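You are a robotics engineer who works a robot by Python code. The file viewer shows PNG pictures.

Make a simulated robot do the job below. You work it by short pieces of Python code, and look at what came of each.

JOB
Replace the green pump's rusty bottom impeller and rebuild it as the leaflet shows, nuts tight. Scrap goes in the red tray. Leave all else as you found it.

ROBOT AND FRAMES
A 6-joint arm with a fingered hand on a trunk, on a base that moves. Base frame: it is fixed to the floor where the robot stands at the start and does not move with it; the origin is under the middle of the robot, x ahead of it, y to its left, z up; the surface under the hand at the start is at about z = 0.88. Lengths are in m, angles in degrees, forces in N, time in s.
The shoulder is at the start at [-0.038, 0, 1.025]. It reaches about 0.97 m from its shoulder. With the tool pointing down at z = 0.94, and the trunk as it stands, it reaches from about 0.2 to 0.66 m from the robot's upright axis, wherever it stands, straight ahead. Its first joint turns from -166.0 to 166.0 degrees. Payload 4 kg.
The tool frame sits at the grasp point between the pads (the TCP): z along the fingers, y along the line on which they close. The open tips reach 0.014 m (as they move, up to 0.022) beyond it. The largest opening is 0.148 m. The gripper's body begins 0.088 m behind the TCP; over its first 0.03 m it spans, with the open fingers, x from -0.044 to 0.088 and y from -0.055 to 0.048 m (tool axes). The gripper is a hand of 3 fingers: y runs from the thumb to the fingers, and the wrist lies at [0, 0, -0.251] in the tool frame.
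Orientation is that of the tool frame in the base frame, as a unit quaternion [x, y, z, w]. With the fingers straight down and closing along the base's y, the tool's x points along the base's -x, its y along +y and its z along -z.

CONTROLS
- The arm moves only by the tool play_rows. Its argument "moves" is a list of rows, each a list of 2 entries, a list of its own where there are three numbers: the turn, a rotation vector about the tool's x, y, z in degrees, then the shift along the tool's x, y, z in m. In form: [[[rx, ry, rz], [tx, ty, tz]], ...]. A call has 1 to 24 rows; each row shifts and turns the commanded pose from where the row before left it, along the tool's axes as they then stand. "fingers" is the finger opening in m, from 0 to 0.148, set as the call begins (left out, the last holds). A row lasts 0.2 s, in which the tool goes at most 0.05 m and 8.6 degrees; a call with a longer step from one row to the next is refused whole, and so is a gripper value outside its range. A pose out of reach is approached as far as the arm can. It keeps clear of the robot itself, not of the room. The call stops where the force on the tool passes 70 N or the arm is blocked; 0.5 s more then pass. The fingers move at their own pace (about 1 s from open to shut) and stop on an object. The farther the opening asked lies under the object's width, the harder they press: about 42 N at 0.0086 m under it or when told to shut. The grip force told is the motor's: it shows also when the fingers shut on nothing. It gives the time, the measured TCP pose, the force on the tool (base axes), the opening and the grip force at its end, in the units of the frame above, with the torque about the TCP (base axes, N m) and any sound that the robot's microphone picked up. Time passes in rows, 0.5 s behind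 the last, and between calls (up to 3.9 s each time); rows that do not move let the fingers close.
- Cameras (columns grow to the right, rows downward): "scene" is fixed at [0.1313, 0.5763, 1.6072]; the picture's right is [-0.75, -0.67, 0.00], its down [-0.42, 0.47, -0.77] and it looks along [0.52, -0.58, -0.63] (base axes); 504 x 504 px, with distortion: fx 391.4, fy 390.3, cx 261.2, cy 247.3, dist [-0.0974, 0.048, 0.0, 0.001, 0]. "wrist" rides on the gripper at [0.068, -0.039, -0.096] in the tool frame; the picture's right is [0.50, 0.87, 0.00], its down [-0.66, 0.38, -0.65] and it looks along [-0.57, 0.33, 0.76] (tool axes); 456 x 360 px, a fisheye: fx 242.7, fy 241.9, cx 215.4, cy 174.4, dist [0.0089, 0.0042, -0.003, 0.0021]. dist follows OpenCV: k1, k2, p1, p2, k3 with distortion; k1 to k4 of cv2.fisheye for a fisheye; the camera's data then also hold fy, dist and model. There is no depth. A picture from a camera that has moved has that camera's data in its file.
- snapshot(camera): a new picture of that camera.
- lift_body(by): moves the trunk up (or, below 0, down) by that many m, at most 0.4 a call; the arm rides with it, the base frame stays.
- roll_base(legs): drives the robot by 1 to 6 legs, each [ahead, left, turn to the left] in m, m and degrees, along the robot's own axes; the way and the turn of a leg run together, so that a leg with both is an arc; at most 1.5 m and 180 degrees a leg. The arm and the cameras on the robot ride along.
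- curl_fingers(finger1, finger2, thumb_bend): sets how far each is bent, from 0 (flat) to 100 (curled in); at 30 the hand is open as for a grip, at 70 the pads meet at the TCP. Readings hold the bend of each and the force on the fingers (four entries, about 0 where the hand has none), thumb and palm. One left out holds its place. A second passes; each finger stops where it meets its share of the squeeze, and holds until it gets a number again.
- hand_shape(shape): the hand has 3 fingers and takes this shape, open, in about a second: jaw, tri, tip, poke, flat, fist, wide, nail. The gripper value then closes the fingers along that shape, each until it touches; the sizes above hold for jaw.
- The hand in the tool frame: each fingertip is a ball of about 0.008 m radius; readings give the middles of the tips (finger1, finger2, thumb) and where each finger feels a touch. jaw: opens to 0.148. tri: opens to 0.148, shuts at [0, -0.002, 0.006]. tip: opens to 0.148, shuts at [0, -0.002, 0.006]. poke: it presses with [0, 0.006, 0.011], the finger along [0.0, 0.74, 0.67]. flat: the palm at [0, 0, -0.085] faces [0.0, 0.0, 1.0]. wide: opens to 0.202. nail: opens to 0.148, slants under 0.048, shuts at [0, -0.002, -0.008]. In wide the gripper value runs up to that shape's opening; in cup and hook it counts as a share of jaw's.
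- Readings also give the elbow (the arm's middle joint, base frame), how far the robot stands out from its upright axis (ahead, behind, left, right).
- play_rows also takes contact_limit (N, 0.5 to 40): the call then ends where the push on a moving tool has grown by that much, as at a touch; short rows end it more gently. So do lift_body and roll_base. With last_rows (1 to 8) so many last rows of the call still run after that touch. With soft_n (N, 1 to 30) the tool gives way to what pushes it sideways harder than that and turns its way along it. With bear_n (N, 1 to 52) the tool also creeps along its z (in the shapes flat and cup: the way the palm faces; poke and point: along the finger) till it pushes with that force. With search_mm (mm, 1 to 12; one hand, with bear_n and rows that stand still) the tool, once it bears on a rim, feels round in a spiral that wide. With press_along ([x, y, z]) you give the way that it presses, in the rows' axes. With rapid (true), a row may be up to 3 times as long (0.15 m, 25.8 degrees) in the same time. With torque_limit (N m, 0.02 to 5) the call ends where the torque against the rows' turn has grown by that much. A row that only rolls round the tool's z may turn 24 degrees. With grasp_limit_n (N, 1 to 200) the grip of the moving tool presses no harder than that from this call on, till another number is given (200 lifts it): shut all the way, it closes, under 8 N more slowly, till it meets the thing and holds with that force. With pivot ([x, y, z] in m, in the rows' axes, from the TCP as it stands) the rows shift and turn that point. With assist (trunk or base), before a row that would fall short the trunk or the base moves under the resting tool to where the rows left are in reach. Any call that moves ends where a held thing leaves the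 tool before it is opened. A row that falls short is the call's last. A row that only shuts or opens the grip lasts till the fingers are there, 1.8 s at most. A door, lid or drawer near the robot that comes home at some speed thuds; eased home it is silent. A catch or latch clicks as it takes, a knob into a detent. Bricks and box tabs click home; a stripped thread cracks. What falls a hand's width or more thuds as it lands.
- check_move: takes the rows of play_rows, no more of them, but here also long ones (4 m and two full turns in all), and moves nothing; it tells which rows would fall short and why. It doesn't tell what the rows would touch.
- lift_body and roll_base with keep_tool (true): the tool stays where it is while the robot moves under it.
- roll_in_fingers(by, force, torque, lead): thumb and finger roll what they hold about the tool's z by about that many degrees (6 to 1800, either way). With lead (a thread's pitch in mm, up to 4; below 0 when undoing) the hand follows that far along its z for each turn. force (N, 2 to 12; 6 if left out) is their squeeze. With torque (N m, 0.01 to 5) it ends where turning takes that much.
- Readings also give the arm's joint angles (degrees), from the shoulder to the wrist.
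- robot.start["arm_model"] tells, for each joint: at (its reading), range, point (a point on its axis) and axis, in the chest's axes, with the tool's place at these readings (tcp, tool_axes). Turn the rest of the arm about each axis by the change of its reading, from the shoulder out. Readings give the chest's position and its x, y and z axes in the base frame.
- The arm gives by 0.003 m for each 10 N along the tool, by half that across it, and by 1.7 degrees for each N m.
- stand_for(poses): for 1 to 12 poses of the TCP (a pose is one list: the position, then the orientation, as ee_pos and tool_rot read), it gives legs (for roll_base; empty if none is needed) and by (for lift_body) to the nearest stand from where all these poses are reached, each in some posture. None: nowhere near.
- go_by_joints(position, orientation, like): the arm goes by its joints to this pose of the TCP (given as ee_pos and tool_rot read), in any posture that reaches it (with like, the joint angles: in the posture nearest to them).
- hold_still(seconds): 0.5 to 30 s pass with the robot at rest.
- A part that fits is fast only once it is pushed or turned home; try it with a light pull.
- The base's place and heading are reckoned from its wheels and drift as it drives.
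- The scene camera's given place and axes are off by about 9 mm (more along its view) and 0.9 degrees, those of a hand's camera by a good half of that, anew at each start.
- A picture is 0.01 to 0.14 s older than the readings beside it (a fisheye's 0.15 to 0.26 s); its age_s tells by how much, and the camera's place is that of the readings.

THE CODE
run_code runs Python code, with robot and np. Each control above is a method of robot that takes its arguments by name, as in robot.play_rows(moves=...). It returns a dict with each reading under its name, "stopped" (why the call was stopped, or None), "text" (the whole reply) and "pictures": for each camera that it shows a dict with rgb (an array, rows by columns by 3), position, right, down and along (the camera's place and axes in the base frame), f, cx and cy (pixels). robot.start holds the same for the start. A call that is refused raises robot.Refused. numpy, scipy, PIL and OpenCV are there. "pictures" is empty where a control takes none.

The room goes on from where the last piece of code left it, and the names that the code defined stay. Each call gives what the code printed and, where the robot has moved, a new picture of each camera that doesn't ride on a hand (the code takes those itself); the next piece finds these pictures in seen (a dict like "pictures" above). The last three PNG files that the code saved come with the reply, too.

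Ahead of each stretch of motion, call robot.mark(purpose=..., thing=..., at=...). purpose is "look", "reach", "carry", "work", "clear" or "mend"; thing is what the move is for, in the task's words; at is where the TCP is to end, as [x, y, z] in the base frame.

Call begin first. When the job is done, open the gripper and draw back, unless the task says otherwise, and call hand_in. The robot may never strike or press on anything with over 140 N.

Request:
begin()

```text
The code runs in /workdir/runs/start0.
t: 0.0
ee_pos: [0.4371, -0.1649, 1.0371]
tool_rot: [0.0, 1.0, 0.0, 0.0]
ft_force: [0.3, -0.2, 0.7]
wrist_torque: [-0.01, -0.02, -0.02]
grip_width: 0.1481
gripper_force: 0.0
shape: jaw
bend: [30.0, 30.0, 30.0]
finger forces: [0.0, 0.0, 0.0, 0.0, 0.1, 0.0]
fingertips: [[0.0703, 0.0403, 0.006], [-0.0708, 0.0403, 0.0057], [0.0001, -0.0822, 0.0061]]
joint angles: [21.5, 9.9, 0.0, 88.7, 4.2, 71.3, -112.5]
elbow: [0.1224, -0.0374, 1.3638]
trunk travel left (down, up): [-0.175, 0.142]
robot x, y, heading: [0.0017, -0.0004, -0.0]
stands out: [0.521, 0.313, 0.362, 0.26]
chest position: [-0.0681, -0.0007, 1.0298]
chest axes: [[0.9823, 0.0001, -0.1871], [-0.0001, 1.0, 0.0001], [0.1871, -0.0001, 0.9823]]
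at 0 s; pictures: scene
```

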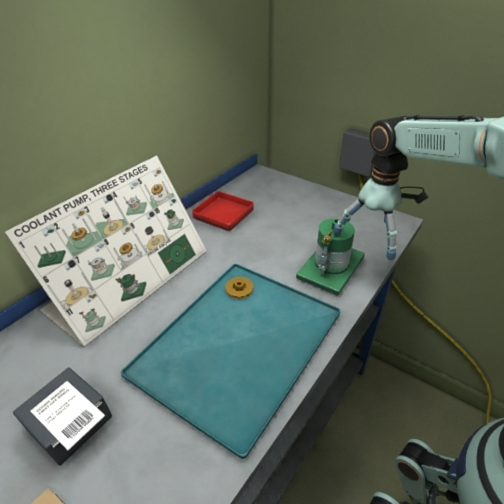

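```python
import numpy as np, cv2
from PIL import Image
print(robot.start.keys())
for k,v in robot.start.items():
    if k not in('pictures',): print(k, v)
s=robot.snapshot(camera='scene')
print(s.keys())
print({k:v for k,v in s['pictures']['scene'].items() if k!='rgb'})
w=robot.snapshot(camera='wrist')
print({k:v for k,v in w['pictures']['wrist'].items() if k!='rgb'})
im=s['pictures']['scene']['rgb']
Image.fromarray(im[140:360,0:220]).resize((1100,1100),Image.LANCZOS).save('leaf.png')
Image.fromarray(im[180:320,270:410]).resize((980,980),Image.LANCZOS).save('pump.png')
Image.fromarray(w['pictures']['wrist']['rgb']).resize((456*2,360*2),Image.LANCZOS).save('wrist.png')
```

```text
dict_keys(['stopped', 'text', 't', 'ee_pos', 'tool_rot', 'ft_force', 'wrist_torque', 'grip_width', 'gripper_force', 'shape', 'bend', 'finger forces', 'fingertips', 'joint angles', 'elbow', 'trunk travel left (down, up)', 'robot x, y, heading', 'stands out', 'chest position', 'chest axes', 'pictures', 'arm_model'])
stopped None
text t: 0.0
ee_pos: [0.4371, -0.1649, 1.0371]
tool_rot: [0.0, 1.0, 0.0, 0.0]
ft_force: [0.3, -0.2, 0.7]
wrist_torque: [-0.01, -0.02, -0.02]
grip_width: 0.1481
gripper_force: 0.0
shape: jaw
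bend: [30.0, 30.0, 30.0]
finger forces: [0.0, 0.0, 0.0, 0.0, 0.1, 0.0]
fingertips: [[0.0703, 0.0403, 0.006], [-0.0708, 0.0403, 0.0057], [0.0001, -0.0822, 0.0061]]
joint angles: [21.5, 9.9, 0.0, 88.7, 4.2, 71.3, -112.5]
elbow: [0.1224, -0.0374, 1.3638]
trunk travel left (down, up): [-0.175, 0.142]
robot x, y, heading: [0.0017, -0.0004, -0.0]
stands out: [0.521, 0.313, 0.362, 0.26]
chest position: [-0.0681, -0.0007, 1.0298]
chest axes: [[0.9823, 0.0001, -0.1871], [-0.0001, 1.0, 0.0001], [0.1871, -0.0001, 0.9823]]
t 0.0
ee_pos [0.4371, -0.1649, 1.0371]
tool_rot [0.0, 1.0, 0.0, 0.0]
ft_force [0.3, -0.2, 0.7]
wrist_torque [-0.01, -0.02, -0.02]
grip_width 0.1481
gripper_force 0.0
shape jaw
bend [30.0, 30.0, 30.0]
finger forces [0.0, 0.0, 0.0, 0.0, 0.1, 0.0]
fingertips [[0.0703, 0.0403, 0.006], [-0.0708, 0.0403, 0.0057], [0.0001, -0.0822, 0.0061]]
joint angles [21.5, 9.9, 0.0, 88.7, 4.2, 71.3, -112.5]
elbow [0.1224, -0.0374, 1.3638]
trunk travel left (down, up) [-0.175, 0.142]
robot x, y, heading [0.0017, -0.0004, -0.0]
stands out [0.521, 0.313, 0.362, 0.26]
chest position [-0.0681, -0.0007, 1.0298]
chest axes [[0.9823, 0.0001, -0.1871], [-0.0001, 1.0, 0.0001], [0.1871, -0.0001, 0.9823]]
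arm_model {'at': [21.53, 9.91, 0.0, 88.69, 4.18, 71.34, -112.52], 'range': [[-164.0, 164.0], [-84.0, 118.0], [0.0, 0.0], [2.0, 147.0], [-164.0, 164.0], [-115.0, 115.0], [-172.0, 172.0]], 'point': [[0.0303, 0.0001, -0.1674], [0.0304, 0.0001, 0.0001], [0.0484, -0.007, 0.1107], [0.1253, -0.0373, 0.3623], [0.2324, -0.0795, 0.3833], [0.4485, -0.1647, 0.3481], [0.4616, -0.1647, 0.2794]], 'axis': [[-0.0004, -0.0001, -1.0], [0.3669, 0.9302, -0.0002], [0.0, 0.0, 0.0], [0.3669, 0.9302, -0.0002], [0.9197, -0.3628, -0.1499], [0.3761, 0.9238, 0.0719], [0.1878, 0.0, -0.9822]], 'slides': [False, False, False, False, False, False, False], 'tcp': [0.4956, -0.1647, 0.1019], 'tool_axes': [[-0.9822, -0.0001, -0.1878], [-0.0001, 1.0, 0.0], [0.1878, 0.0, -0.9822]]}
dict_keys(['stopped', 'text', 'taken', 'pictures'])
{'position': array([0.1313, 0.5763, 1.6072]), 'right': array([-0.7466, -0.6653,  0.    ]), 'down': array([-0.4209,  0.4723, -0.7745]), 'along': array([ 0.5152, -0.5782, -0.6326]), 'f': 391.4, 'cx': 261.2, 'cy': 247.3, 'fy': 390.3, 'dist': array([-0.0974,  0.048 ,  0.    ,  0.001 ,  0.    ]), 'model': 'radial', 'age_s': 0.114}
{'position': array([ 0.37  , -0.2052,  1.1338]), 'right': array([-5.006e-01,  8.657e-01, -5.000e-04]), 'down': array([0.6548, 0.3791, 0.6537]), 'along': array([ 0.5661,  0.327 , -0.7567]), 'f': 242.7, 'cx': 215.4, 'cy': 174.4, 'fy': 241.9, 'dist': array([ 0.0089,  0.0042, -0.003 ,  0.0021]), 'model': 'fisheye', 'age_s': 0.187}
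at 0 s; pictures: leaf.png, pump.png, wrist.png
```

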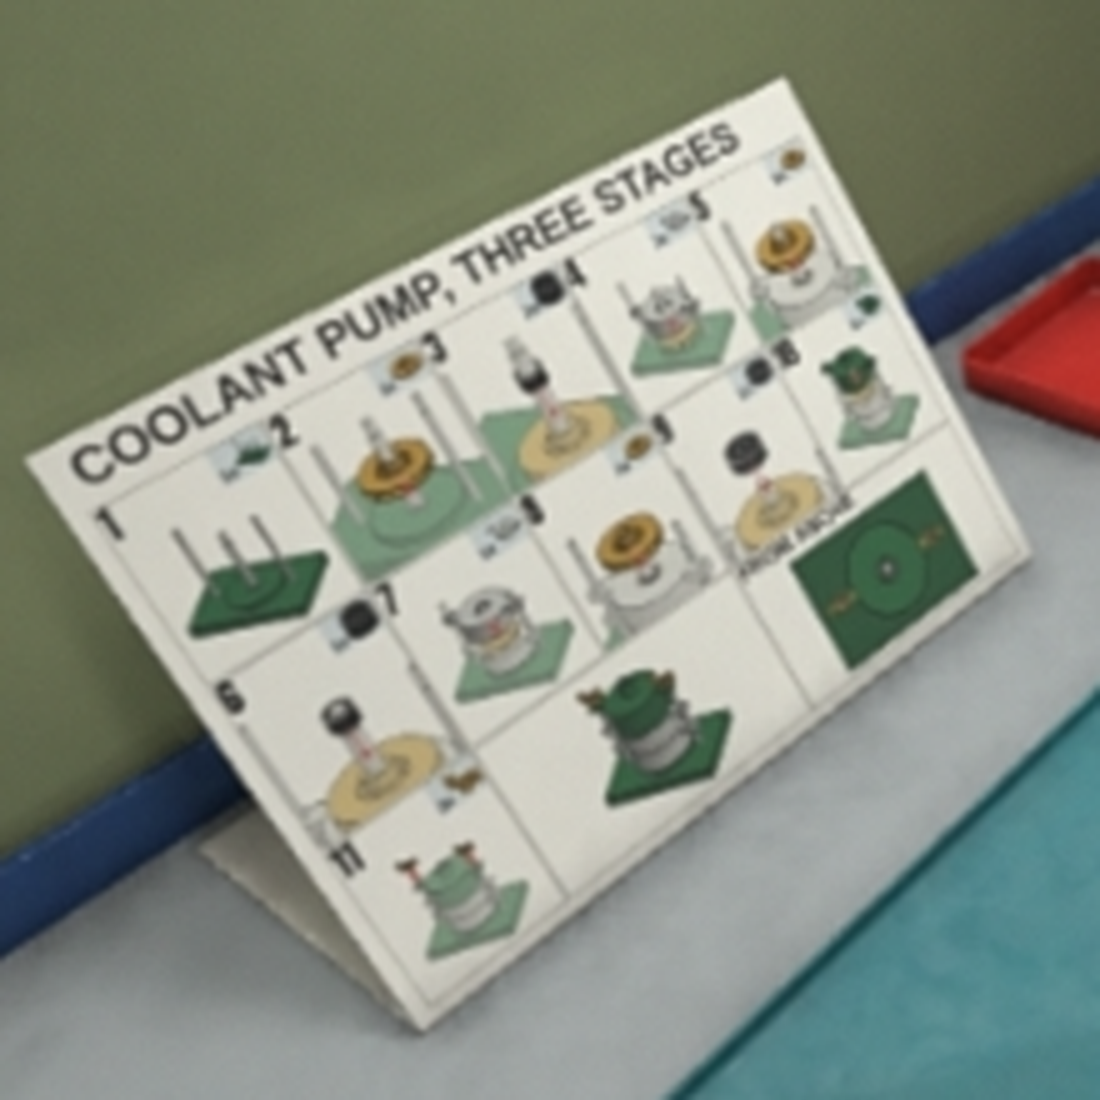

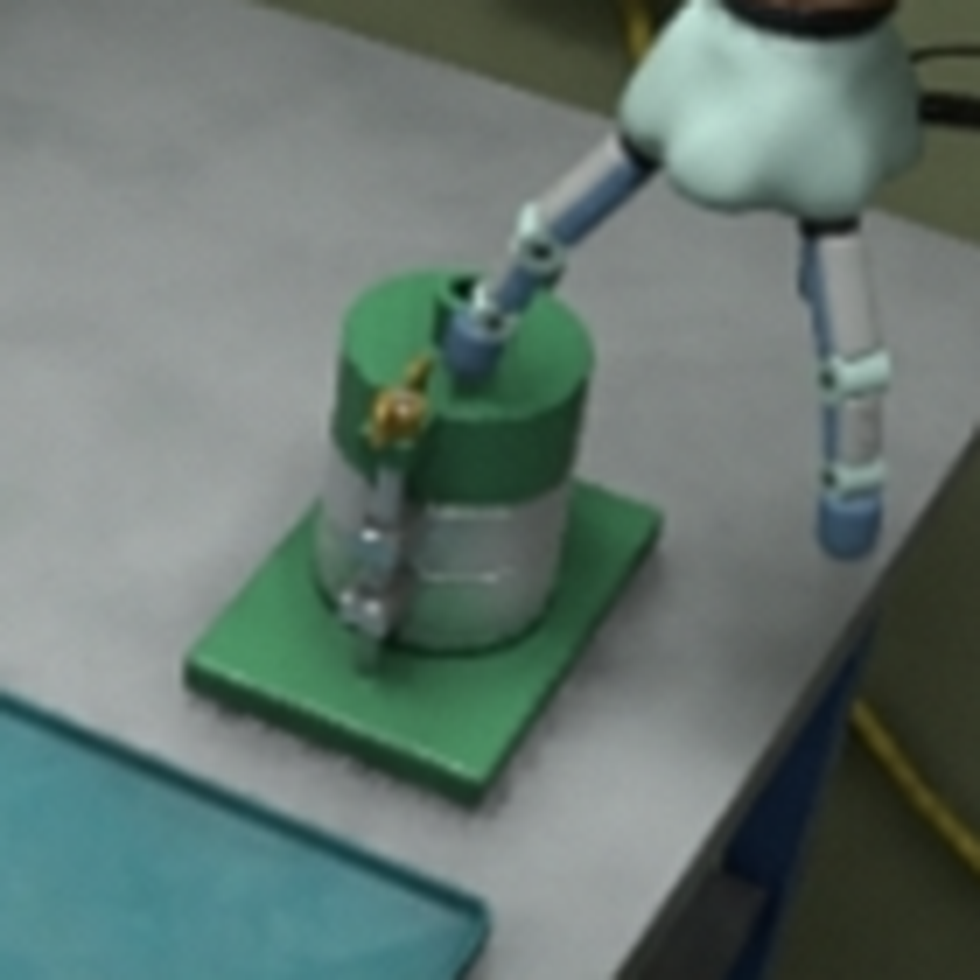

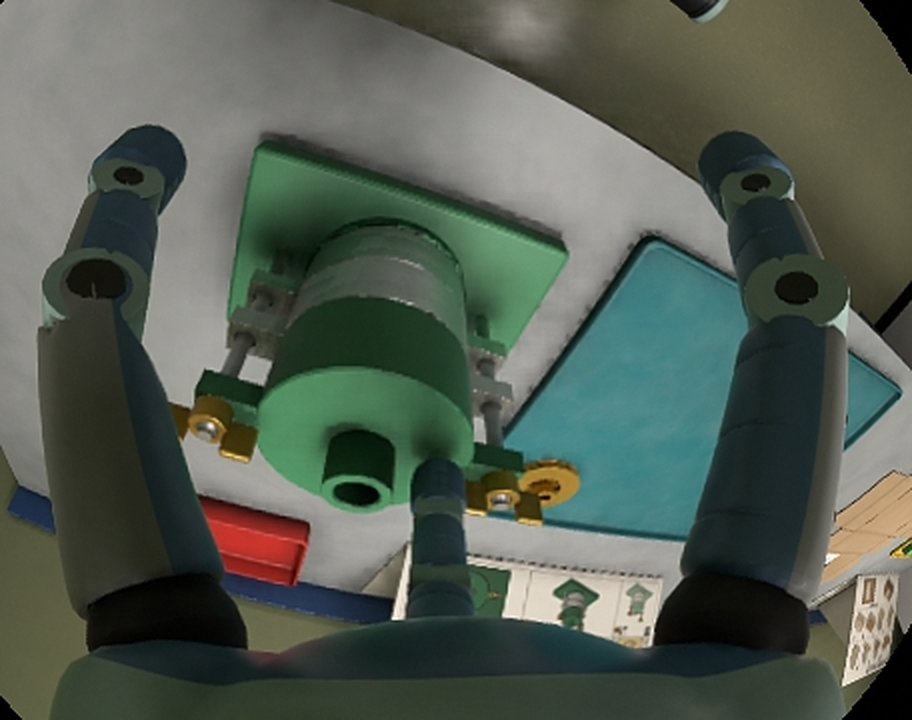

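```python
from scipy.spatial.transform import Rotation as Rot
from scipy.optimize import least_squares
np.set_printoptions(precision=4,suppress=True)
def Kof(c): return np.array([[c['f'],0,c['cx']],[0,c['fy'],c['cy']],[0,0,1.]])
def Rof(c): return np.array([c['right'],c['down'],c['along']],float).T
def ray(c,u,v):
    p=np.array([[[u,v]]],float)
    if c['model']=='fisheye':
        x=(u-c['cx'])/c['f'];y=(v-c['cy'])/c['fy'];td=np.hypot(x,y);k=c['dist'];t=td
        for i in range(20):
            t=td/(1+k[0]*t**2+k[1]*t**4+k[2]*t**6+k[3]*t**8)
        d=np.array([np.sin(t)*x/max(td,1e-9),np.sin(t)*y/max(td,1e-9),np.cos(t)])
    else:
        q=cv2.undistortPoints(p,Kof(c),np.array(c['dist']))[0,0]; d=np.array([q[0],q[1],1.])
    d=Rof(c)@d
    return d/np.linalg.norm(d)
def proj(c,P):
    P=np.atleast_2d(np.array(P,float)); Q=(P-c['position'])@np.linalg.inv(Rof(c)).T
    k=c['dist']
    if c['model']=='fisheye':
        r=np.hypot(Q[:,0],Q[:,1]); t=np.arctan2(r,Q[:,2]); td=t*(1+k[0]*t**2+k[1]*t**4+k[2]*t**6+k[3]*t**8)
        return np.c_[c['cx']+c['f']*td*Q[:,0]/np.maximum(r,1e-12),c['cy']+c['fy']*td*Q[:,1]/np.maximum(r,1e-12)]
    x=Q[:,0]/Q[:,2];y=Q[:,1]/Q[:,2];r2=x*x+y*y;g=1+k[0]*r2+k[1]*r2**2+k[4]*r2**3
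    xd=x*g+2*k[2]*x*y+k[3]*(r2+2*x*x); yd=y*g+k[2]*(r2+2*y*y)+2*k[3]*x*y
    return np.c_[c['cx']+c['f']*xd,c['cy']+c['fy']*yd]
def onz(c,u,v,z):
    d=ray(c,u,v); return c['position']+d*(z-c['position'][2])/d[2]
def tri(obs):
    A=np.zeros((3,3));b=np.zeros(3)
    for c,u,v in obs:
        d=ray(c,u,v);M=np.eye(3)-np.outer(d,d);A+=M;b+=M@c['position']
    P=np.linalg.solve(A,b)
    return P,[np.linalg.norm(np.cross(P-c['position'],ray(c,u,v))) for c,u,v in obs]
def ortho(c,x0,x1,y0,y1,z,res=0.0005):
    # picture up = +x, left = +y
    xs=np.arange(x1,x0,-res);ys=np.arange(y1,y0,-res)
    X,Y=np.meshgrid(xs,ys,indexing='ij')
    uv=proj(c,np.c_[X.ravel(),Y.ravel(),np.full(X.size,z)]).astype(np.float32)
    return cv2.remap(c['rgb'],uv[:,0].reshape(X.shape),uv[:,1].reshape(X.shape),cv2.INTER_CUBIC)
def crop(c,u0,u1,v0,v1,k,name,grid=True,step=10):
    im=c['rgb'][v0:v1,u0:u1]
    o=np.array(Image.fromarray(im).resize(((u1-u0)*k,(v1-v0)*k),Image.BICUBIC))
    if grid:
        for u in range((u0//step+1)*step,u1,step):
            x=int((u-u0+.5)*k);cv2.line(o,(x,0),(x,8),(255,255,0),1);cv2.putText(o,str(u),(x-12,20),0,.35,(255,255,0),1)
        for v in range((v0//step+1)*step,v1,step):
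            y=int((v-v0+.5)*k);cv2.line(o,(0,y),(8,y),(255,255,0),1);cv2.putText(o,str(v),(10,y+4),0,.35,(255,255,0),1)
    if name: Image.fromarray(o).save(name)
    return o
S0=s['pictures']['scene'];W0=w['pictures']['wrist']
src=np.float32([[25/5-.5,460/5+140-.5],[783/5-.5,76/5+140-.5],[1032/5-.5,555/5+140-.5],[422/5-.5,1031/5+140-.5]])
H=cv2.getPerspectiveTransform(src,np.float32([[0,0],[1400,0],[1400,1000],[0,1000]]))
acc=np.mean([robot.snapshot(camera='scene')['pictures']['scene']['rgb'].astype(float) for i in range(6)],axis=0)
Image.fromarray(cv2.warpPerspective(acc.astype(np.uint8),H,(1400,1000),flags=cv2.INTER_LANCZOS4)).save('leaf.png')
Image.fromarray(ortho(S0,0.2,1.0,-0.6,0.7,0.88,0.001)).save('ortho.png')
crop(W0,70,310,50,290,5,'wrist.png')
for n,(u,v) in dict(mat1=(236,264),mat2=(340,312),mat3=(243,457),mat4=(122,372),imp=(240,287),tray=(223,210),b1=(296.5,277),b2=(338,294.5),b3=(364.5,255)).items(): print(n,onz(S0,u,v,0.88))
```

```text
mat1 [0.7269 0.0137 0.88  ]
mat2 [ 0.4118 -0.0291  0.88  ]
mat3 [0.3502 0.3801 0.88  ]
mat4 [0.6646 0.4267 0.88  ]
imp [0.6555 0.0714 0.88  ]
tray [ 0.9498 -0.1508  0.88  ]
b1 [ 0.5684 -0.057   0.88  ]
b2 [ 0.4484 -0.0761  0.88  ]
b3 [ 0.4777 -0.2603  0.88  ]
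at 0 s; pictures: leaf.png, ortho.png, wrist.png
```

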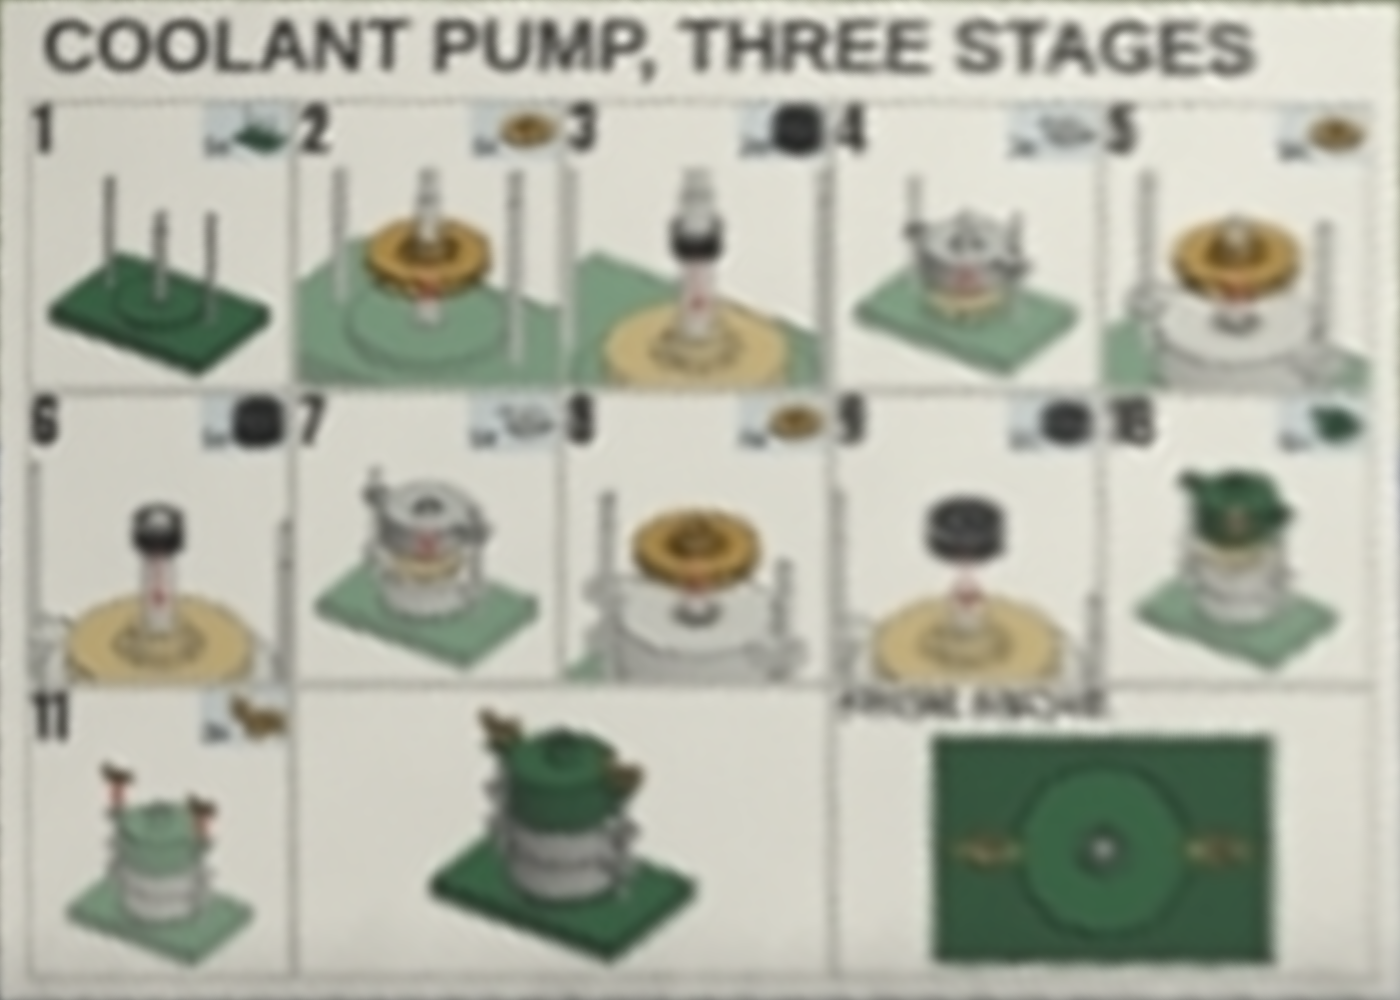

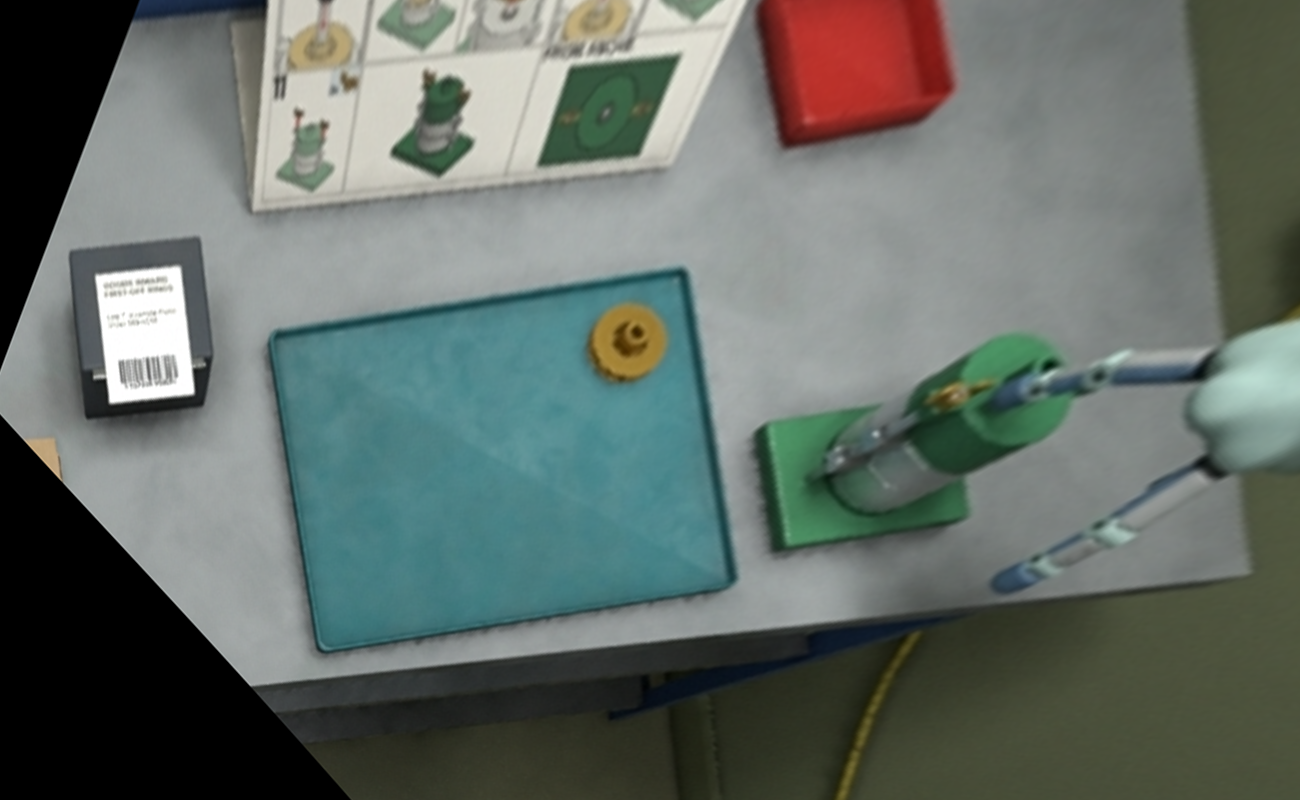

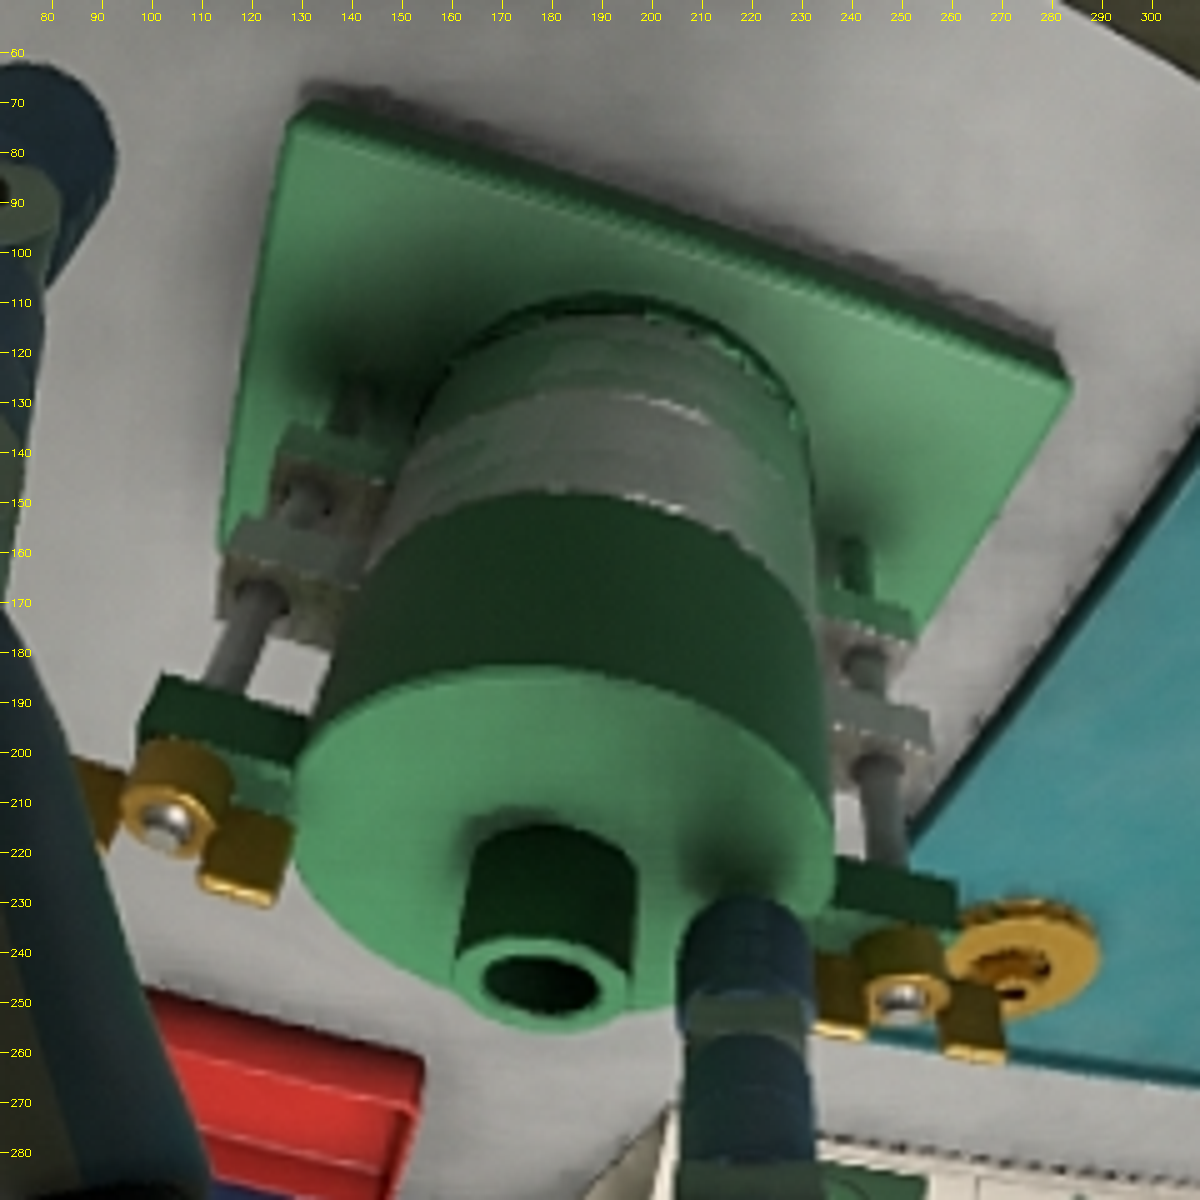

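```python
def sc(x,y): return (270+x/7-.5,180+y/7-.5)
print('studB',tri([(W0,249.7,249.5),(S0,*sc(402,408))]))
print('boss',tri([(W0,177.7,246.1),(S0,*sc(468,290))]))
print('c y+',tri([(W0,284.1,126.5),(S0,*sc(482,782))]))
print('c y-',tri([(W0,126.9,74.3),(S0,*sc(662,515))]))
print('studB bot',tri([(W0,239.9,157.5),(S0,*sc(365,668))]))
print('imp',tri([(W0,274,240.5),(S0,240,287)]))
for z in (0.885,0.89,0.895):
    print(z,[onz(W0,u,v,z) for u,v in [(126.9,74.3),(284.1,126.5),(113.1,160.5),(239.9,157.5),(140.9,126.5)]])
for z in (0.99,1.0,1.01,1.02):
    print(z,[onz(W0,u,v,z) for u,v in [(103.1,214.5),(249.7,249.5),(177.7,246.1)]])
down=[0,1,0,0]
def quat(yaw,tilt=None):
    R=Rot.from_euler('z',yaw,degrees=True)*Rot.from_quat(down)
    if tilt is not None: R=Rot.from_rotvec(tilt,degrees=True)*R
    return R.as_quat().tolist()
for p in ([0.93,-0.15,0.91],[0.66,0.07,0.90],[0.51,-0.16,0.90],[0.51,-0.16,1.1]):
    for yaw in (0,90,-90):
        print(p,yaw,robot.stand_for(poses=[p+quat(yaw)]))
crop(S0,180,280,175,310,8,'a.png')
```

```text
studB (array([ 0.5108, -0.0899,  1.0246]), [np.float64(2.2503611822867225e-05), np.float64(2.2503611823028975e-05)])
boss (array([ 0.5243, -0.1507,  1.0346]), [np.float64(0.001583873243906097), np.float64(0.0015838732439062081)])
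c y+ (array([ 0.4461, -0.0711,  0.8969]), [np.float64(0.0006342519255176949), np.float64(0.000634251925517614)])
c y- (array([ 0.4759, -0.25  ,  0.8947]), [np.float64(5.61849978851918e-05), np.float64(5.618499788520529e-05)])
studB bot (array([ 0.5103, -0.0907,  0.898 ]), [np.float64(0.0021047137546603804), np.float64(0.0021047137546603267)])
imp (array([0.6456, 0.0789, 0.8878]), [np.float64(0.0035118661605803595), np.float64(0.003511866160580542)])
0.885 [array([ 0.4801, -0.2518,  0.885 ]), array([ 0.4492, -0.0646,  0.885 ]), array([ 0.6044, -0.2315,  0.885 ]), array([ 0.5155, -0.0849,  0.885 ]), array([ 0.5349, -0.2134,  0.885 ])]
0.89 [array([ 0.4779, -0.2509,  0.89  ]), array([ 0.4476, -0.0674,  0.89  ]), array([ 0.5997, -0.2309,  0.89  ]), array([ 0.5126, -0.0873,  0.89  ]), array([ 0.5316, -0.2132,  0.89  ])]
0.895 [array([ 0.4757, -0.25  ,  0.895 ]), array([ 0.446 , -0.0702,  0.895 ]), array([ 0.595 , -0.2304,  0.895 ]), array([ 0.5096, -0.0897,  0.895 ]), array([ 0.5283, -0.2131,  0.895 ])]
0.99 [array([ 0.5806, -0.2142,  0.99  ]), array([ 0.5554, -0.0533,  0.99  ]), array([ 0.5896, -0.1265,  0.99  ])]
1.0 [array([ 0.566 , -0.2135,  1.    ]), array([ 0.5425, -0.0639,  1.    ]), array([ 0.5743, -0.132 ,  1.    ])]
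1.01 [array([ 0.5513, -0.2129,  1.01  ]), array([ 0.5296, -0.0744,  1.01  ]), array([ 0.559 , -0.1374,  1.01  ])]
1.02 [array([ 0.5367, -0.2123,  1.02  ]), array([ 0.5168, -0.085 ,  1.02  ]), array([ 0.5438, -0.1429,  1.02  ])]
[0.93, -0.15, 0.91] 0 {'stopped': None, 'text': 'legs: None\nby: None', 'legs': None, 'by': None, 'pictures': {}}
[0.93, -0.15, 0.91] 90 {'stopped': None, 'text': 'legs: None\nby: None', 'legs': None, 'by': None, 'pictures': {}}
[0.93, -0.15, 0.91] -90 {'stopped': None, 'text': 'legs: None\nby: None', 'legs': None, 'by': None, 'pictures': {}}
[0.66, 0.07, 0.9] 0 {'stopped': None, 'text': 'legs: [[0.15, -0.15, 0.0]]\nby: 0.1', 'legs': [[0.15, -0.15, 0.0]], 'by': 0.1, 'pictures': {}}
[0.66, 0.07, 0.9] 90 {'stopped': None, 'text': 'legs: [[0.15, -0.15, 0.0]]\nby: 0.1', 'legs': [[0.15, -0.15, 0.0]], 'by': 0.1, 'pictures': {}}
[0.66, 0.07, 0.9] -90 {'stopped': None, 'text': 'legs: [[0.15, -0.15, 0.0]]\nby: 0.1', 'legs': [[0.15, -0.15, 0.0]], 'by': 0.1, 'pictures': {}}
[0.51, -0.16, 0.9] 0 {'stopped': None, 'text': 'legs: []\nby: 0.0', 'legs': [], 'by': 0.0, 'pictures': {}}
[0.51, -0.16, 0.9] 90 {'stopped': None, 'text': 'legs: []\nby: 0.0', 'legs': [], 'by': 0.0, 'pictures': {}}
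[0.51, -0.16, 0.9] -90 {'stopped': None, 'text': 'legs: []\nby: 0.0', 'legs': [], 'by': 0.0, 'pictures': {}}
[0.51, -0.16, 1.1] 0 {'stopped': None, 'text': 'legs: [[0.075, -0.075, 0.0]]\nby: 0.0', 'legs': [[0.075, -0.075, 0.0]], 'by': 0.0, 'pictures': {}}
[0.51, -0.16, 1.1] 90 {'stopped': None, 'text': 'legs: [[0.075, -0.075, 0.0]]\nby: 0.0', 'legs': [[0.075, -0.075, 0.0]], 'by': 0.0, 'pictures': {}}
[0.51, -0.16, 1.1] -90 {'stopped': None, 'text': 'legs: [[0.075, -0.075, 0.0]]\nby: 0.0', 'legs': [[0.075, -0.075, 0.0]], 'by': 0.0, 'pictures': {}}
at 0 s; pictures: scene, a.png
```

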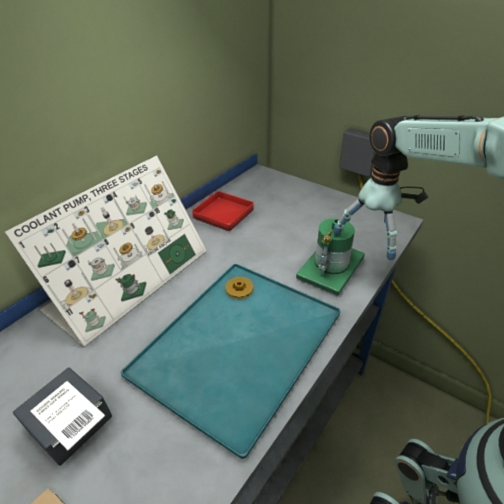

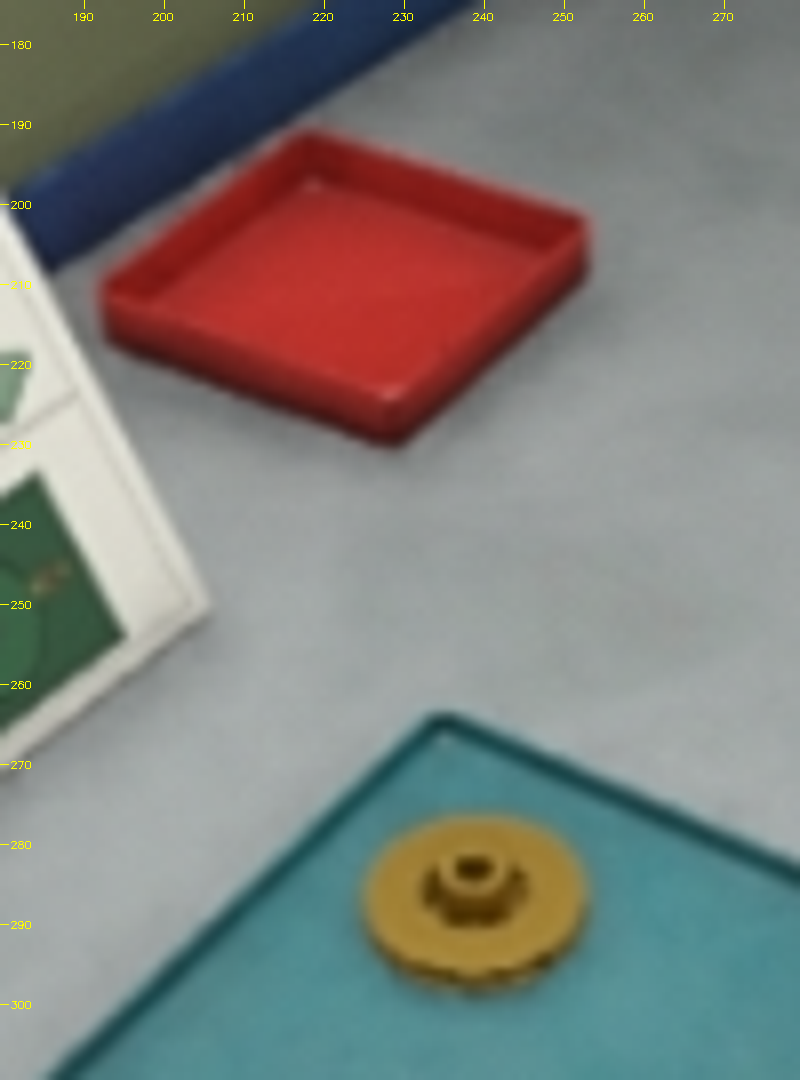

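```python
crop(S0,300,504,300,504,5,'a.png')
def cm(rows):
    r=robot.check_move(moves=rows); print(r['text']); return r
cm([[[0,0,0],[0,0,-0.07]],[[0,0,0],[-0.08,0,0]],[[0,0,0],[0,0,-0.03]]])
cm([[[0,0,0],[0,0,-0.05]],[[0,0,0],[-0.21,0.24,0]],[[0,0,0],[0,0,0.19]]])
for t in (0,15,30,45):
    for p in ([0.90,-0.15,0.91],):
        print(t,p,robot.stand_for(poses=[p+quat(0,[0,-t,0])])['text'])
for p in ([0.7,-0.15,0.91],[0.75,-0.15,0.91],[0.8,-0.15,0.91],[0.85,-0.15,0.91]):
    print(p,robot.stand_for(poses=[p+quat(0)])['text'])
print(robot.stand_for(poses=[[0.52,-0.15,1.12]+quat(0),[0.52,-0.15,0.9]+quat(0),[0.65,0.08,0.9]+quat(0),[0.45,0.2,0.9]+quat(0)])['text'])
for (u,v) in [(422,219),(400,250),(350,330),(300,408),(240,500)]: print(onz(S0,u,v,0.88))
```

```text
every row is in reach
fingertips at the last pose, as now bent (base frame): [[0.447, -0.124, 1.132], [0.589, -0.124, 1.132], [0.518, -0.247, 1.132]]
would fall short: row 2, 3 (row 2: the arm is stretched; short by 0.053 m and 0.0 degrees; another posture of the arm reaches the last pose; with assist the robot looks for a place from which the rows are in reach)
fingertips at the last pose, as now bent (base frame): [[0.577, 0.116, 0.892], [0.719, 0.116, 0.892], [0.648, -0.007, 0.892]]
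0 [0.9, -0.15, 0.91] legs: None
by: None
15 [0.9, -0.15, 0.91] legs: [[0.15, -0.15, 0.0], [0.0, 0.0, 90.0]]
by: 0.1
30 [0.9, -0.15, 0.91] legs: [[0.15, -0.15, 0.0]]
by: 0.1
45 [0.9, -0.15, 0.91] legs: [[0.15, -0.15, 0.0]]
by: 0.1
[0.7, -0.15, 0.91] legs: [[0.15, -0.15, 0.0]]
by: 0.1
[0.75, -0.15, 0.91] legs: [[0.15, -0.15, 0.0]]
by: 0.1
[0.8, -0.15, 0.91] legs: [[0.15, -0.15, 0.0]]
by: 0.1
[0.85, -0.15, 0.91] legs: None
by: None
legs: [[0.075, 0.0, 0.0]]
by: 0.1
[ 0.4281 -0.5486  0.88  ]
[ 0.4101 -0.3508  0.88  ]
[0.3631 0.0028 0.88  ]
[0.3319 0.2362 0.88  ]
[0.305 0.435 0.88 ]
at 0 s; pictures: scene, a.png
```

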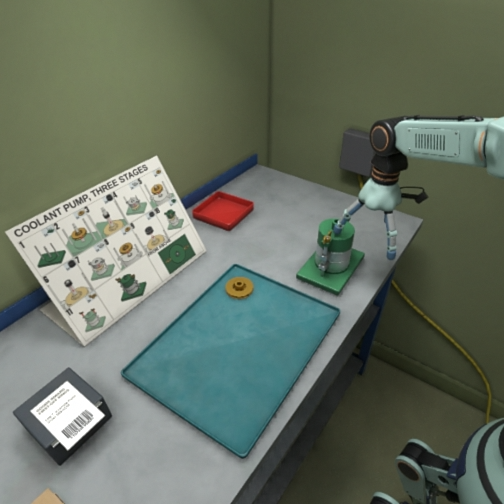

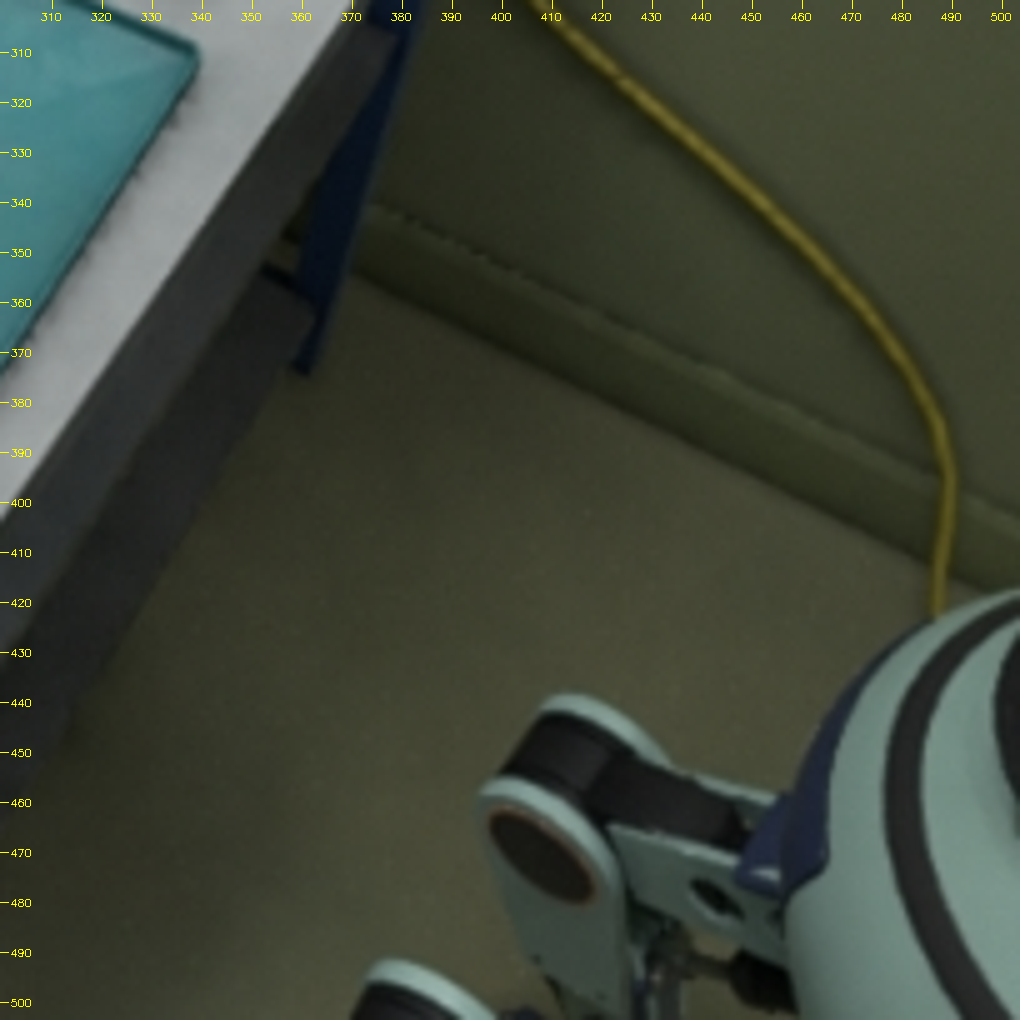

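```python
import pickle
PICS={'W0':W0}; PICS['W0']['ee']=np.array(robot.start['ee_pos']);PICS['W0']['q']=np.array(robot.start['tool_rot'])
L=robot.start
def yaw_of(q):
    R=Rot.from_quat(q).as_matrix(); return np.degrees(np.arctan2(-R[1,0],-R[0,0]))
def cur_yaw():
    y=yaw_of(L['tool_rot']); j=L['joint angles']; e=-(j[0]+j[6])-90+L['robot x, y, heading'][2]
    return y+360*round((e-y)/360)
def show(r,full=False):
    global L
    L=r
    if full: print(r['text']); return r
    R=Rot.from_quat(r['tool_rot']).as_matrix()
    print('t',r['t'],'stop',r['stopped'],'| ee',r['ee_pos'],'yaw %.1f'%cur_yaw(),'zax',R[:2,2],'F',r['ft_force'],'T',r['wrist_torque'],'w',r['grip_width'],'gf',r['gripper_force'],'ff',r['finger forces'])
    known={'t','ee_pos','tool_rot','ft_force','wrist_torque','grip_width','gripper_force','shape','bend','finger forces','fingertips','joint angles','elbow','trunk travel left (down, up)','robot x, y, heading','stands out','chest position','chest axes'}
    for ln in r['text'].split('\n'):
        if ln.split(':')[0] not in known: print('   >',ln)
    return r
def snap(name):
    c=robot.snapshot(camera='wrist')['pictures']['wrist']; c['ee']=np.array(L['ee_pos']);c['q']=np.array(L['tool_rot']);c['tips']=np.array(L['fingertips']);PICS[name]=c
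    return c
def big(c,name='w.png',k=2):
    Image.fromarray(c['rgb']).resize((c['rgb'].shape[1]*k,c['rgb'].shape[0]*k),Image.BICUBIC).save(name)
robot.mark(purpose='reach',thing='wing nut',at=[0.437,-0.165,1.137])
show(robot.lift_body(by=0.1),True)
W1=snap('W1'); big(W1)
print(robot.stand_for(poses=[[0.905,-0.15,0.91]+quat(0,[0,-25,0])])['text'])
```

```text
t: 1.8
ee_pos: [0.4358, -0.1643, 1.1381]
tool_rot: [0.0, 1.0, 0.0, 0.0]
ft_force: [-0.2, -0.3, -0.9]
wrist_torque: [0.03, -0.07, 0.02]
grip_width: 0.1481
gripper_force: 0.1
shape: jaw
bend: [30.0, 30.0, 30.0]
finger forces: [0.2, 0.0, 0.1, 0.1, 0.1, 0.0]
fingertips: [[0.0703, 0.0403, 0.006], [-0.0708, 0.0403, 0.0057], [0.0001, -0.0822, 0.0061]]
joint angles: [21.3, 10.9, 0.0, 91.7, 3.0, 70.3, -112.1]
elbow: [0.1212, -0.0368, 1.4668]
trunk travel left (down, up): [-0.275, 0.042]
robot x, y, heading: [0.0016, -0.0004, -0.0]
stands out: [0.519, 0.279, 0.362, 0.26]
chest position: [-0.0563, -0.0008, 1.1298]
chest axes: [[0.9913, 0.0001, -0.1316], [-0.0001, 1.0, 0.0], [0.1316, 0.0, 0.9913]]
legs: [[0.15, -0.15, 0.0]]
by: 0.0
at 2 s; pictures: scene, w.png
```

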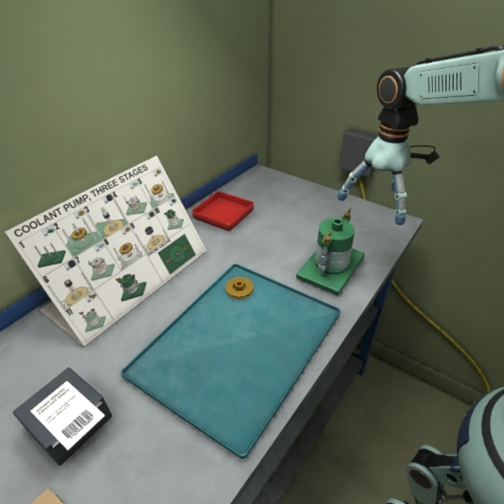

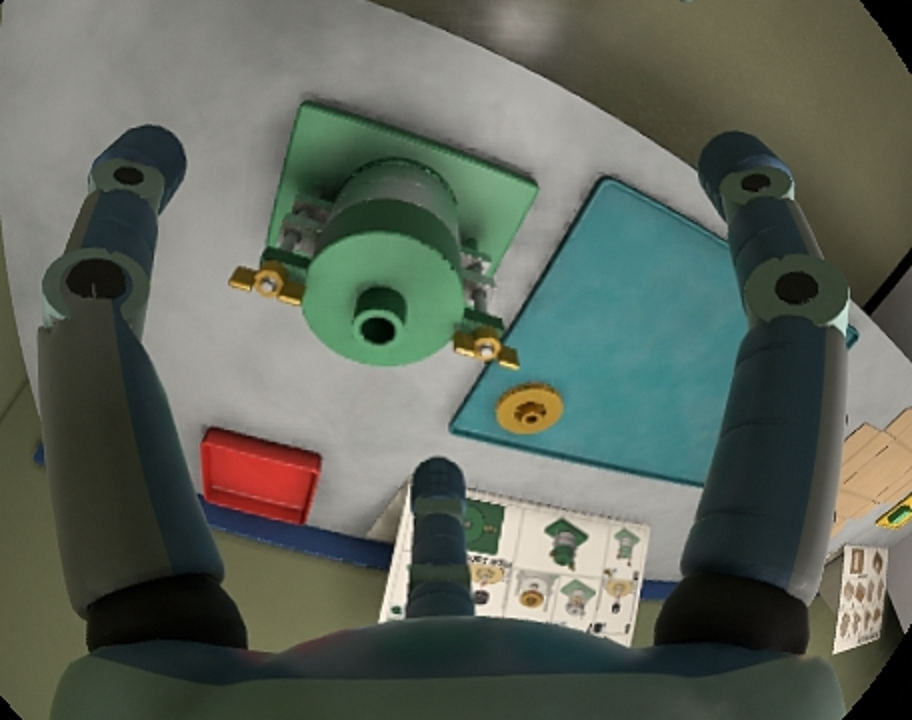

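```python
S1=seen['scene']
robot.mark(purpose='reach',thing='wing nut',at=[0.436,-0.164,1.138])
show(robot.roll_base(legs=[[0.14,-0.15,0]],keep_tool=True),True)
W2=snap('W2'); big(W2)
```

```text
t: 6.8
ee_pos: [0.4408, -0.1721, 1.1369]
tool_rot: [0.002, 1.0, 0.0, 0.001]
ft_force: [-0.5, 0.2, 0.2]
wrist_torque: [0.01, -0.02, -0.01]
grip_width: 0.1481
gripper_force: 0.0
shape: jaw
bend: [30.0, 30.0, 30.0]
finger forces: [0.1, 0.0, 0.0, 0.0, 0.0, 0.0]
fingertips: [[0.0703, 0.0403, 0.006], [-0.0708, 0.0403, 0.0057], [0.0001, -0.0822, 0.0061]]
joint angles: [2.9, -14.4, 0.0, 122.0, 0.4, 64.7, -93.1]
elbow: [0.1129, -0.1513, 1.5018]
trunk travel left (down, up): [-0.275, 0.042]
robot x, y, heading: [0.1436, -0.1543, -0.2]
stands out: [0.381, 0.278, 0.363, 0.26]
chest position: [0.0888, -0.1541, 1.1293]
chest axes: [[0.9912, -0.0048, -0.1325], [0.0049, 1.0, -0.0002], [0.1325, -0.0004, 0.9912]]
at 7 s; pictures: scene, w.png
```

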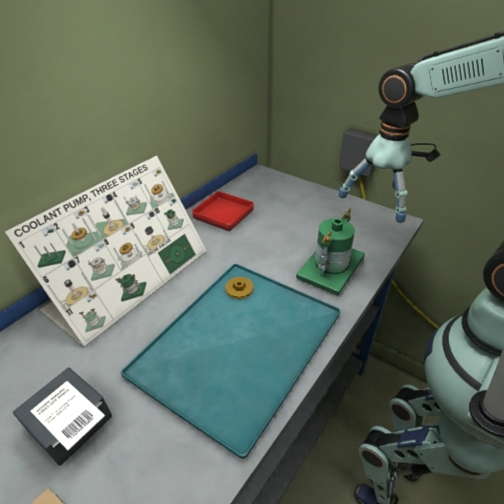

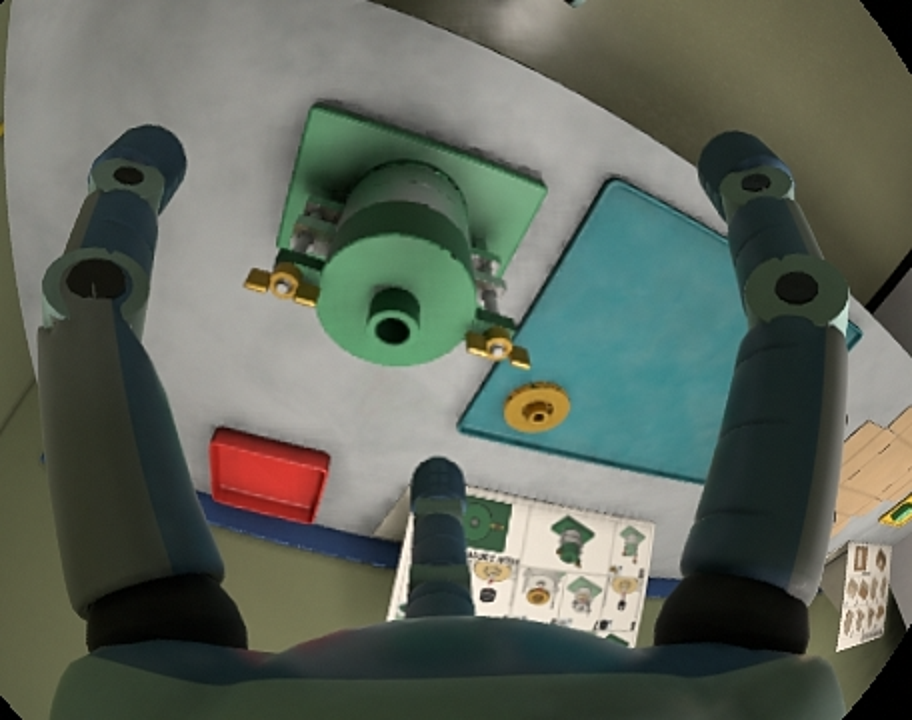

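```python
from scipy.spatial.transform import Slerp
def Ryaw(yaw,tilt=None):
    return Rot.from_quat(quat(yaw,tilt))
def rows_from(poses,p0=None,R0=None):
    p=np.array(L['ee_pos'],float) if p0 is None else np.array(p0,float); R=Rot.from_quat(L['tool_rot']) if R0 is None else R0
    rows=[]
    for p1,R1 in poses:
        rows.append([(R.inv()*R1).as_rotvec(degrees=True).tolist(),R.inv().apply(np.array(p1)-p).tolist()]); p,R=np.array(p1),R1
    return rows
def cur_tilt():
    R=Rot.from_quat(L['tool_rot']); return (R*Ryaw(cur_yaw()).inv()).as_rotvec(degrees=True)
def plan(way,v=0.035,w=8.3,blend=0.03,ease=True,nmin=2):
    """way: list of (pos,yaw[,tilt]); rounded polyline, resampled with eased speed"""
    X=[np.r_[L['ee_pos'],cur_yaw(),cur_tilt()]]
    for e in way:
        X.append(np.r_[e[0],X[-1][3] if e[1] is None else e[1],e[2] if len(e)>2 else [0,0,0]])
    X=np.array(X,float); pts=[X[0]]
    for i in range(1,len(X)-1):
        a,b,c=X[i-1],X[i],X[i+1]
        la=np.linalg.norm((b-a)[:3])+1e-9;lc=np.linalg.norm((c-b)[:3])+1e-9
        bl=blend[i-1] if hasattr(blend,'__len__') else blend
        A=b+(a-b)*min(bl/la,.5);C=b+(c-b)*min(bl/lc,.5)
        for t in np.linspace(0,1,12): pts.append((1-t)**2*A+2*t*(1-t)*b+t*t*C)
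    pts.append(X[-1]);pts=np.array(pts);d=np.diff(pts,axis=0)
    cost=np.maximum(np.linalg.norm(d[:,:3],axis=1)/v,np.sqrt(d[:,3]**2+(d[:,4:]**2).sum(1))/w)+1e-9
    s=np.r_[0,np.cumsum(cost)];T=s[-1]
    n=max(nmin,int(np.ceil(T+(1.0 if ease else 0))))
    wt=np.ones(n)
    if ease and n>=3: wt[0]=wt[-1]=0.5
    ss=np.cumsum(wt)/wt.sum()*T
    Y=np.array([np.interp(ss,s,pts[:,k]) for k in range(7)]).T
    return [(y[:3],Ryaw(y[3],y[4:])) for y in Y]
def go(way,fingers=None,v=0.035,w=8.3,blend=0.03,ease=True,nmin=2,extra=0,**kw):
    P=plan(way,v,w,blend,ease,nmin); rows=rows_from(P)+[[[0,0,0],[0,0,0]]]*extra
    if fingers is not None: kw['fingers']=fingers
    while rows:
        n=len(rows) if len(rows)<=24 else min(24,(len(rows)+1)//2)
        r=show(robot.play_rows(moves=rows[:n],**kw)); rows=rows[n:]
        if r['stopped']: break
    return r
robot.mark(purpose='reach',thing='wing nut',at=[0.511,-0.09,1.075])
go([([0.48,-0.13,1.11],-100)]); W3=snap('W3'); big(W3,'a.png')
go([([0.511,-0.091,1.075],-202)],fingers=0.055); W4=snap('W4'); big(W4,'b.png')
print(L['text'])
```

```text
t 10.0 stop None | ee [0.4825, -0.1279, 1.1102] yaw -100.0 zax [-0.0018 -0.0041] F [-0.2, -0.1, -0.1] T [0.0, 0.01, -0.04] w 0.1481 gf 0.1 ff [0.0, 0.0, 0.0, 0.0, 0.0, 0.0]
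   > joints allow a turn about the tool's z of: [150.0, -180.0]
t 13.2 stop None | ee [0.5099, -0.092, 1.0752] yaw -201.9 zax [0.0023 0.0016] F [-0.2, 0.1, 0.1] T [-0.02, -0.01, 0.01] w 0.0552 gf 0.0 ff [0.0, 0.0, 0.0, 0.0, 0.0, 0.0]
   > joints allow a turn about the tool's z of: [50.0, -290.0]
t: 13.2
ee_pos: [0.5099, -0.092, 1.0752]
tool_rot: [0.982, -0.19, 0.001, -0.001]
ft_force: [-0.2, 0.1, 0.1]
wrist_torque: [-0.02, -0.01, 0.01]
grip_width: 0.0552
gripper_force: 0.0
shape: jaw
bend: [55.0, 55.0, 55.0]
finger forces: [0.0, 0.0, 0.0, 0.0, 0.0, 0.0]
fingertips: [[0.0313, 0.0182, 0.0055], [-0.0309, 0.0175, 0.0065], [0.0004, -0.0369, 0.0054]]
joint angles: [-10.2, 0.3, 0.0, 116.9, -1.6, 55.2, 122.7]
elbow: [0.2077, -0.1464, 1.4929]
joints allow a turn about the tool's z of: [50.0, -290.0]
trunk travel left (down, up): [-0.275, 0.042]
robot x, y, heading: [0.1436, -0.1544, -0.2]
stands out: [0.472, 0.278, 0.362, 0.26]
chest position: [0.089, -0.1544, 1.1293]
chest axes: [[0.9911, -0.0048, -0.1327], [0.0049, 1.0, 0.0], [0.1327, -0.0007, 0.9912]]
at 13 s; pictures: scene, a.png, b.png
```

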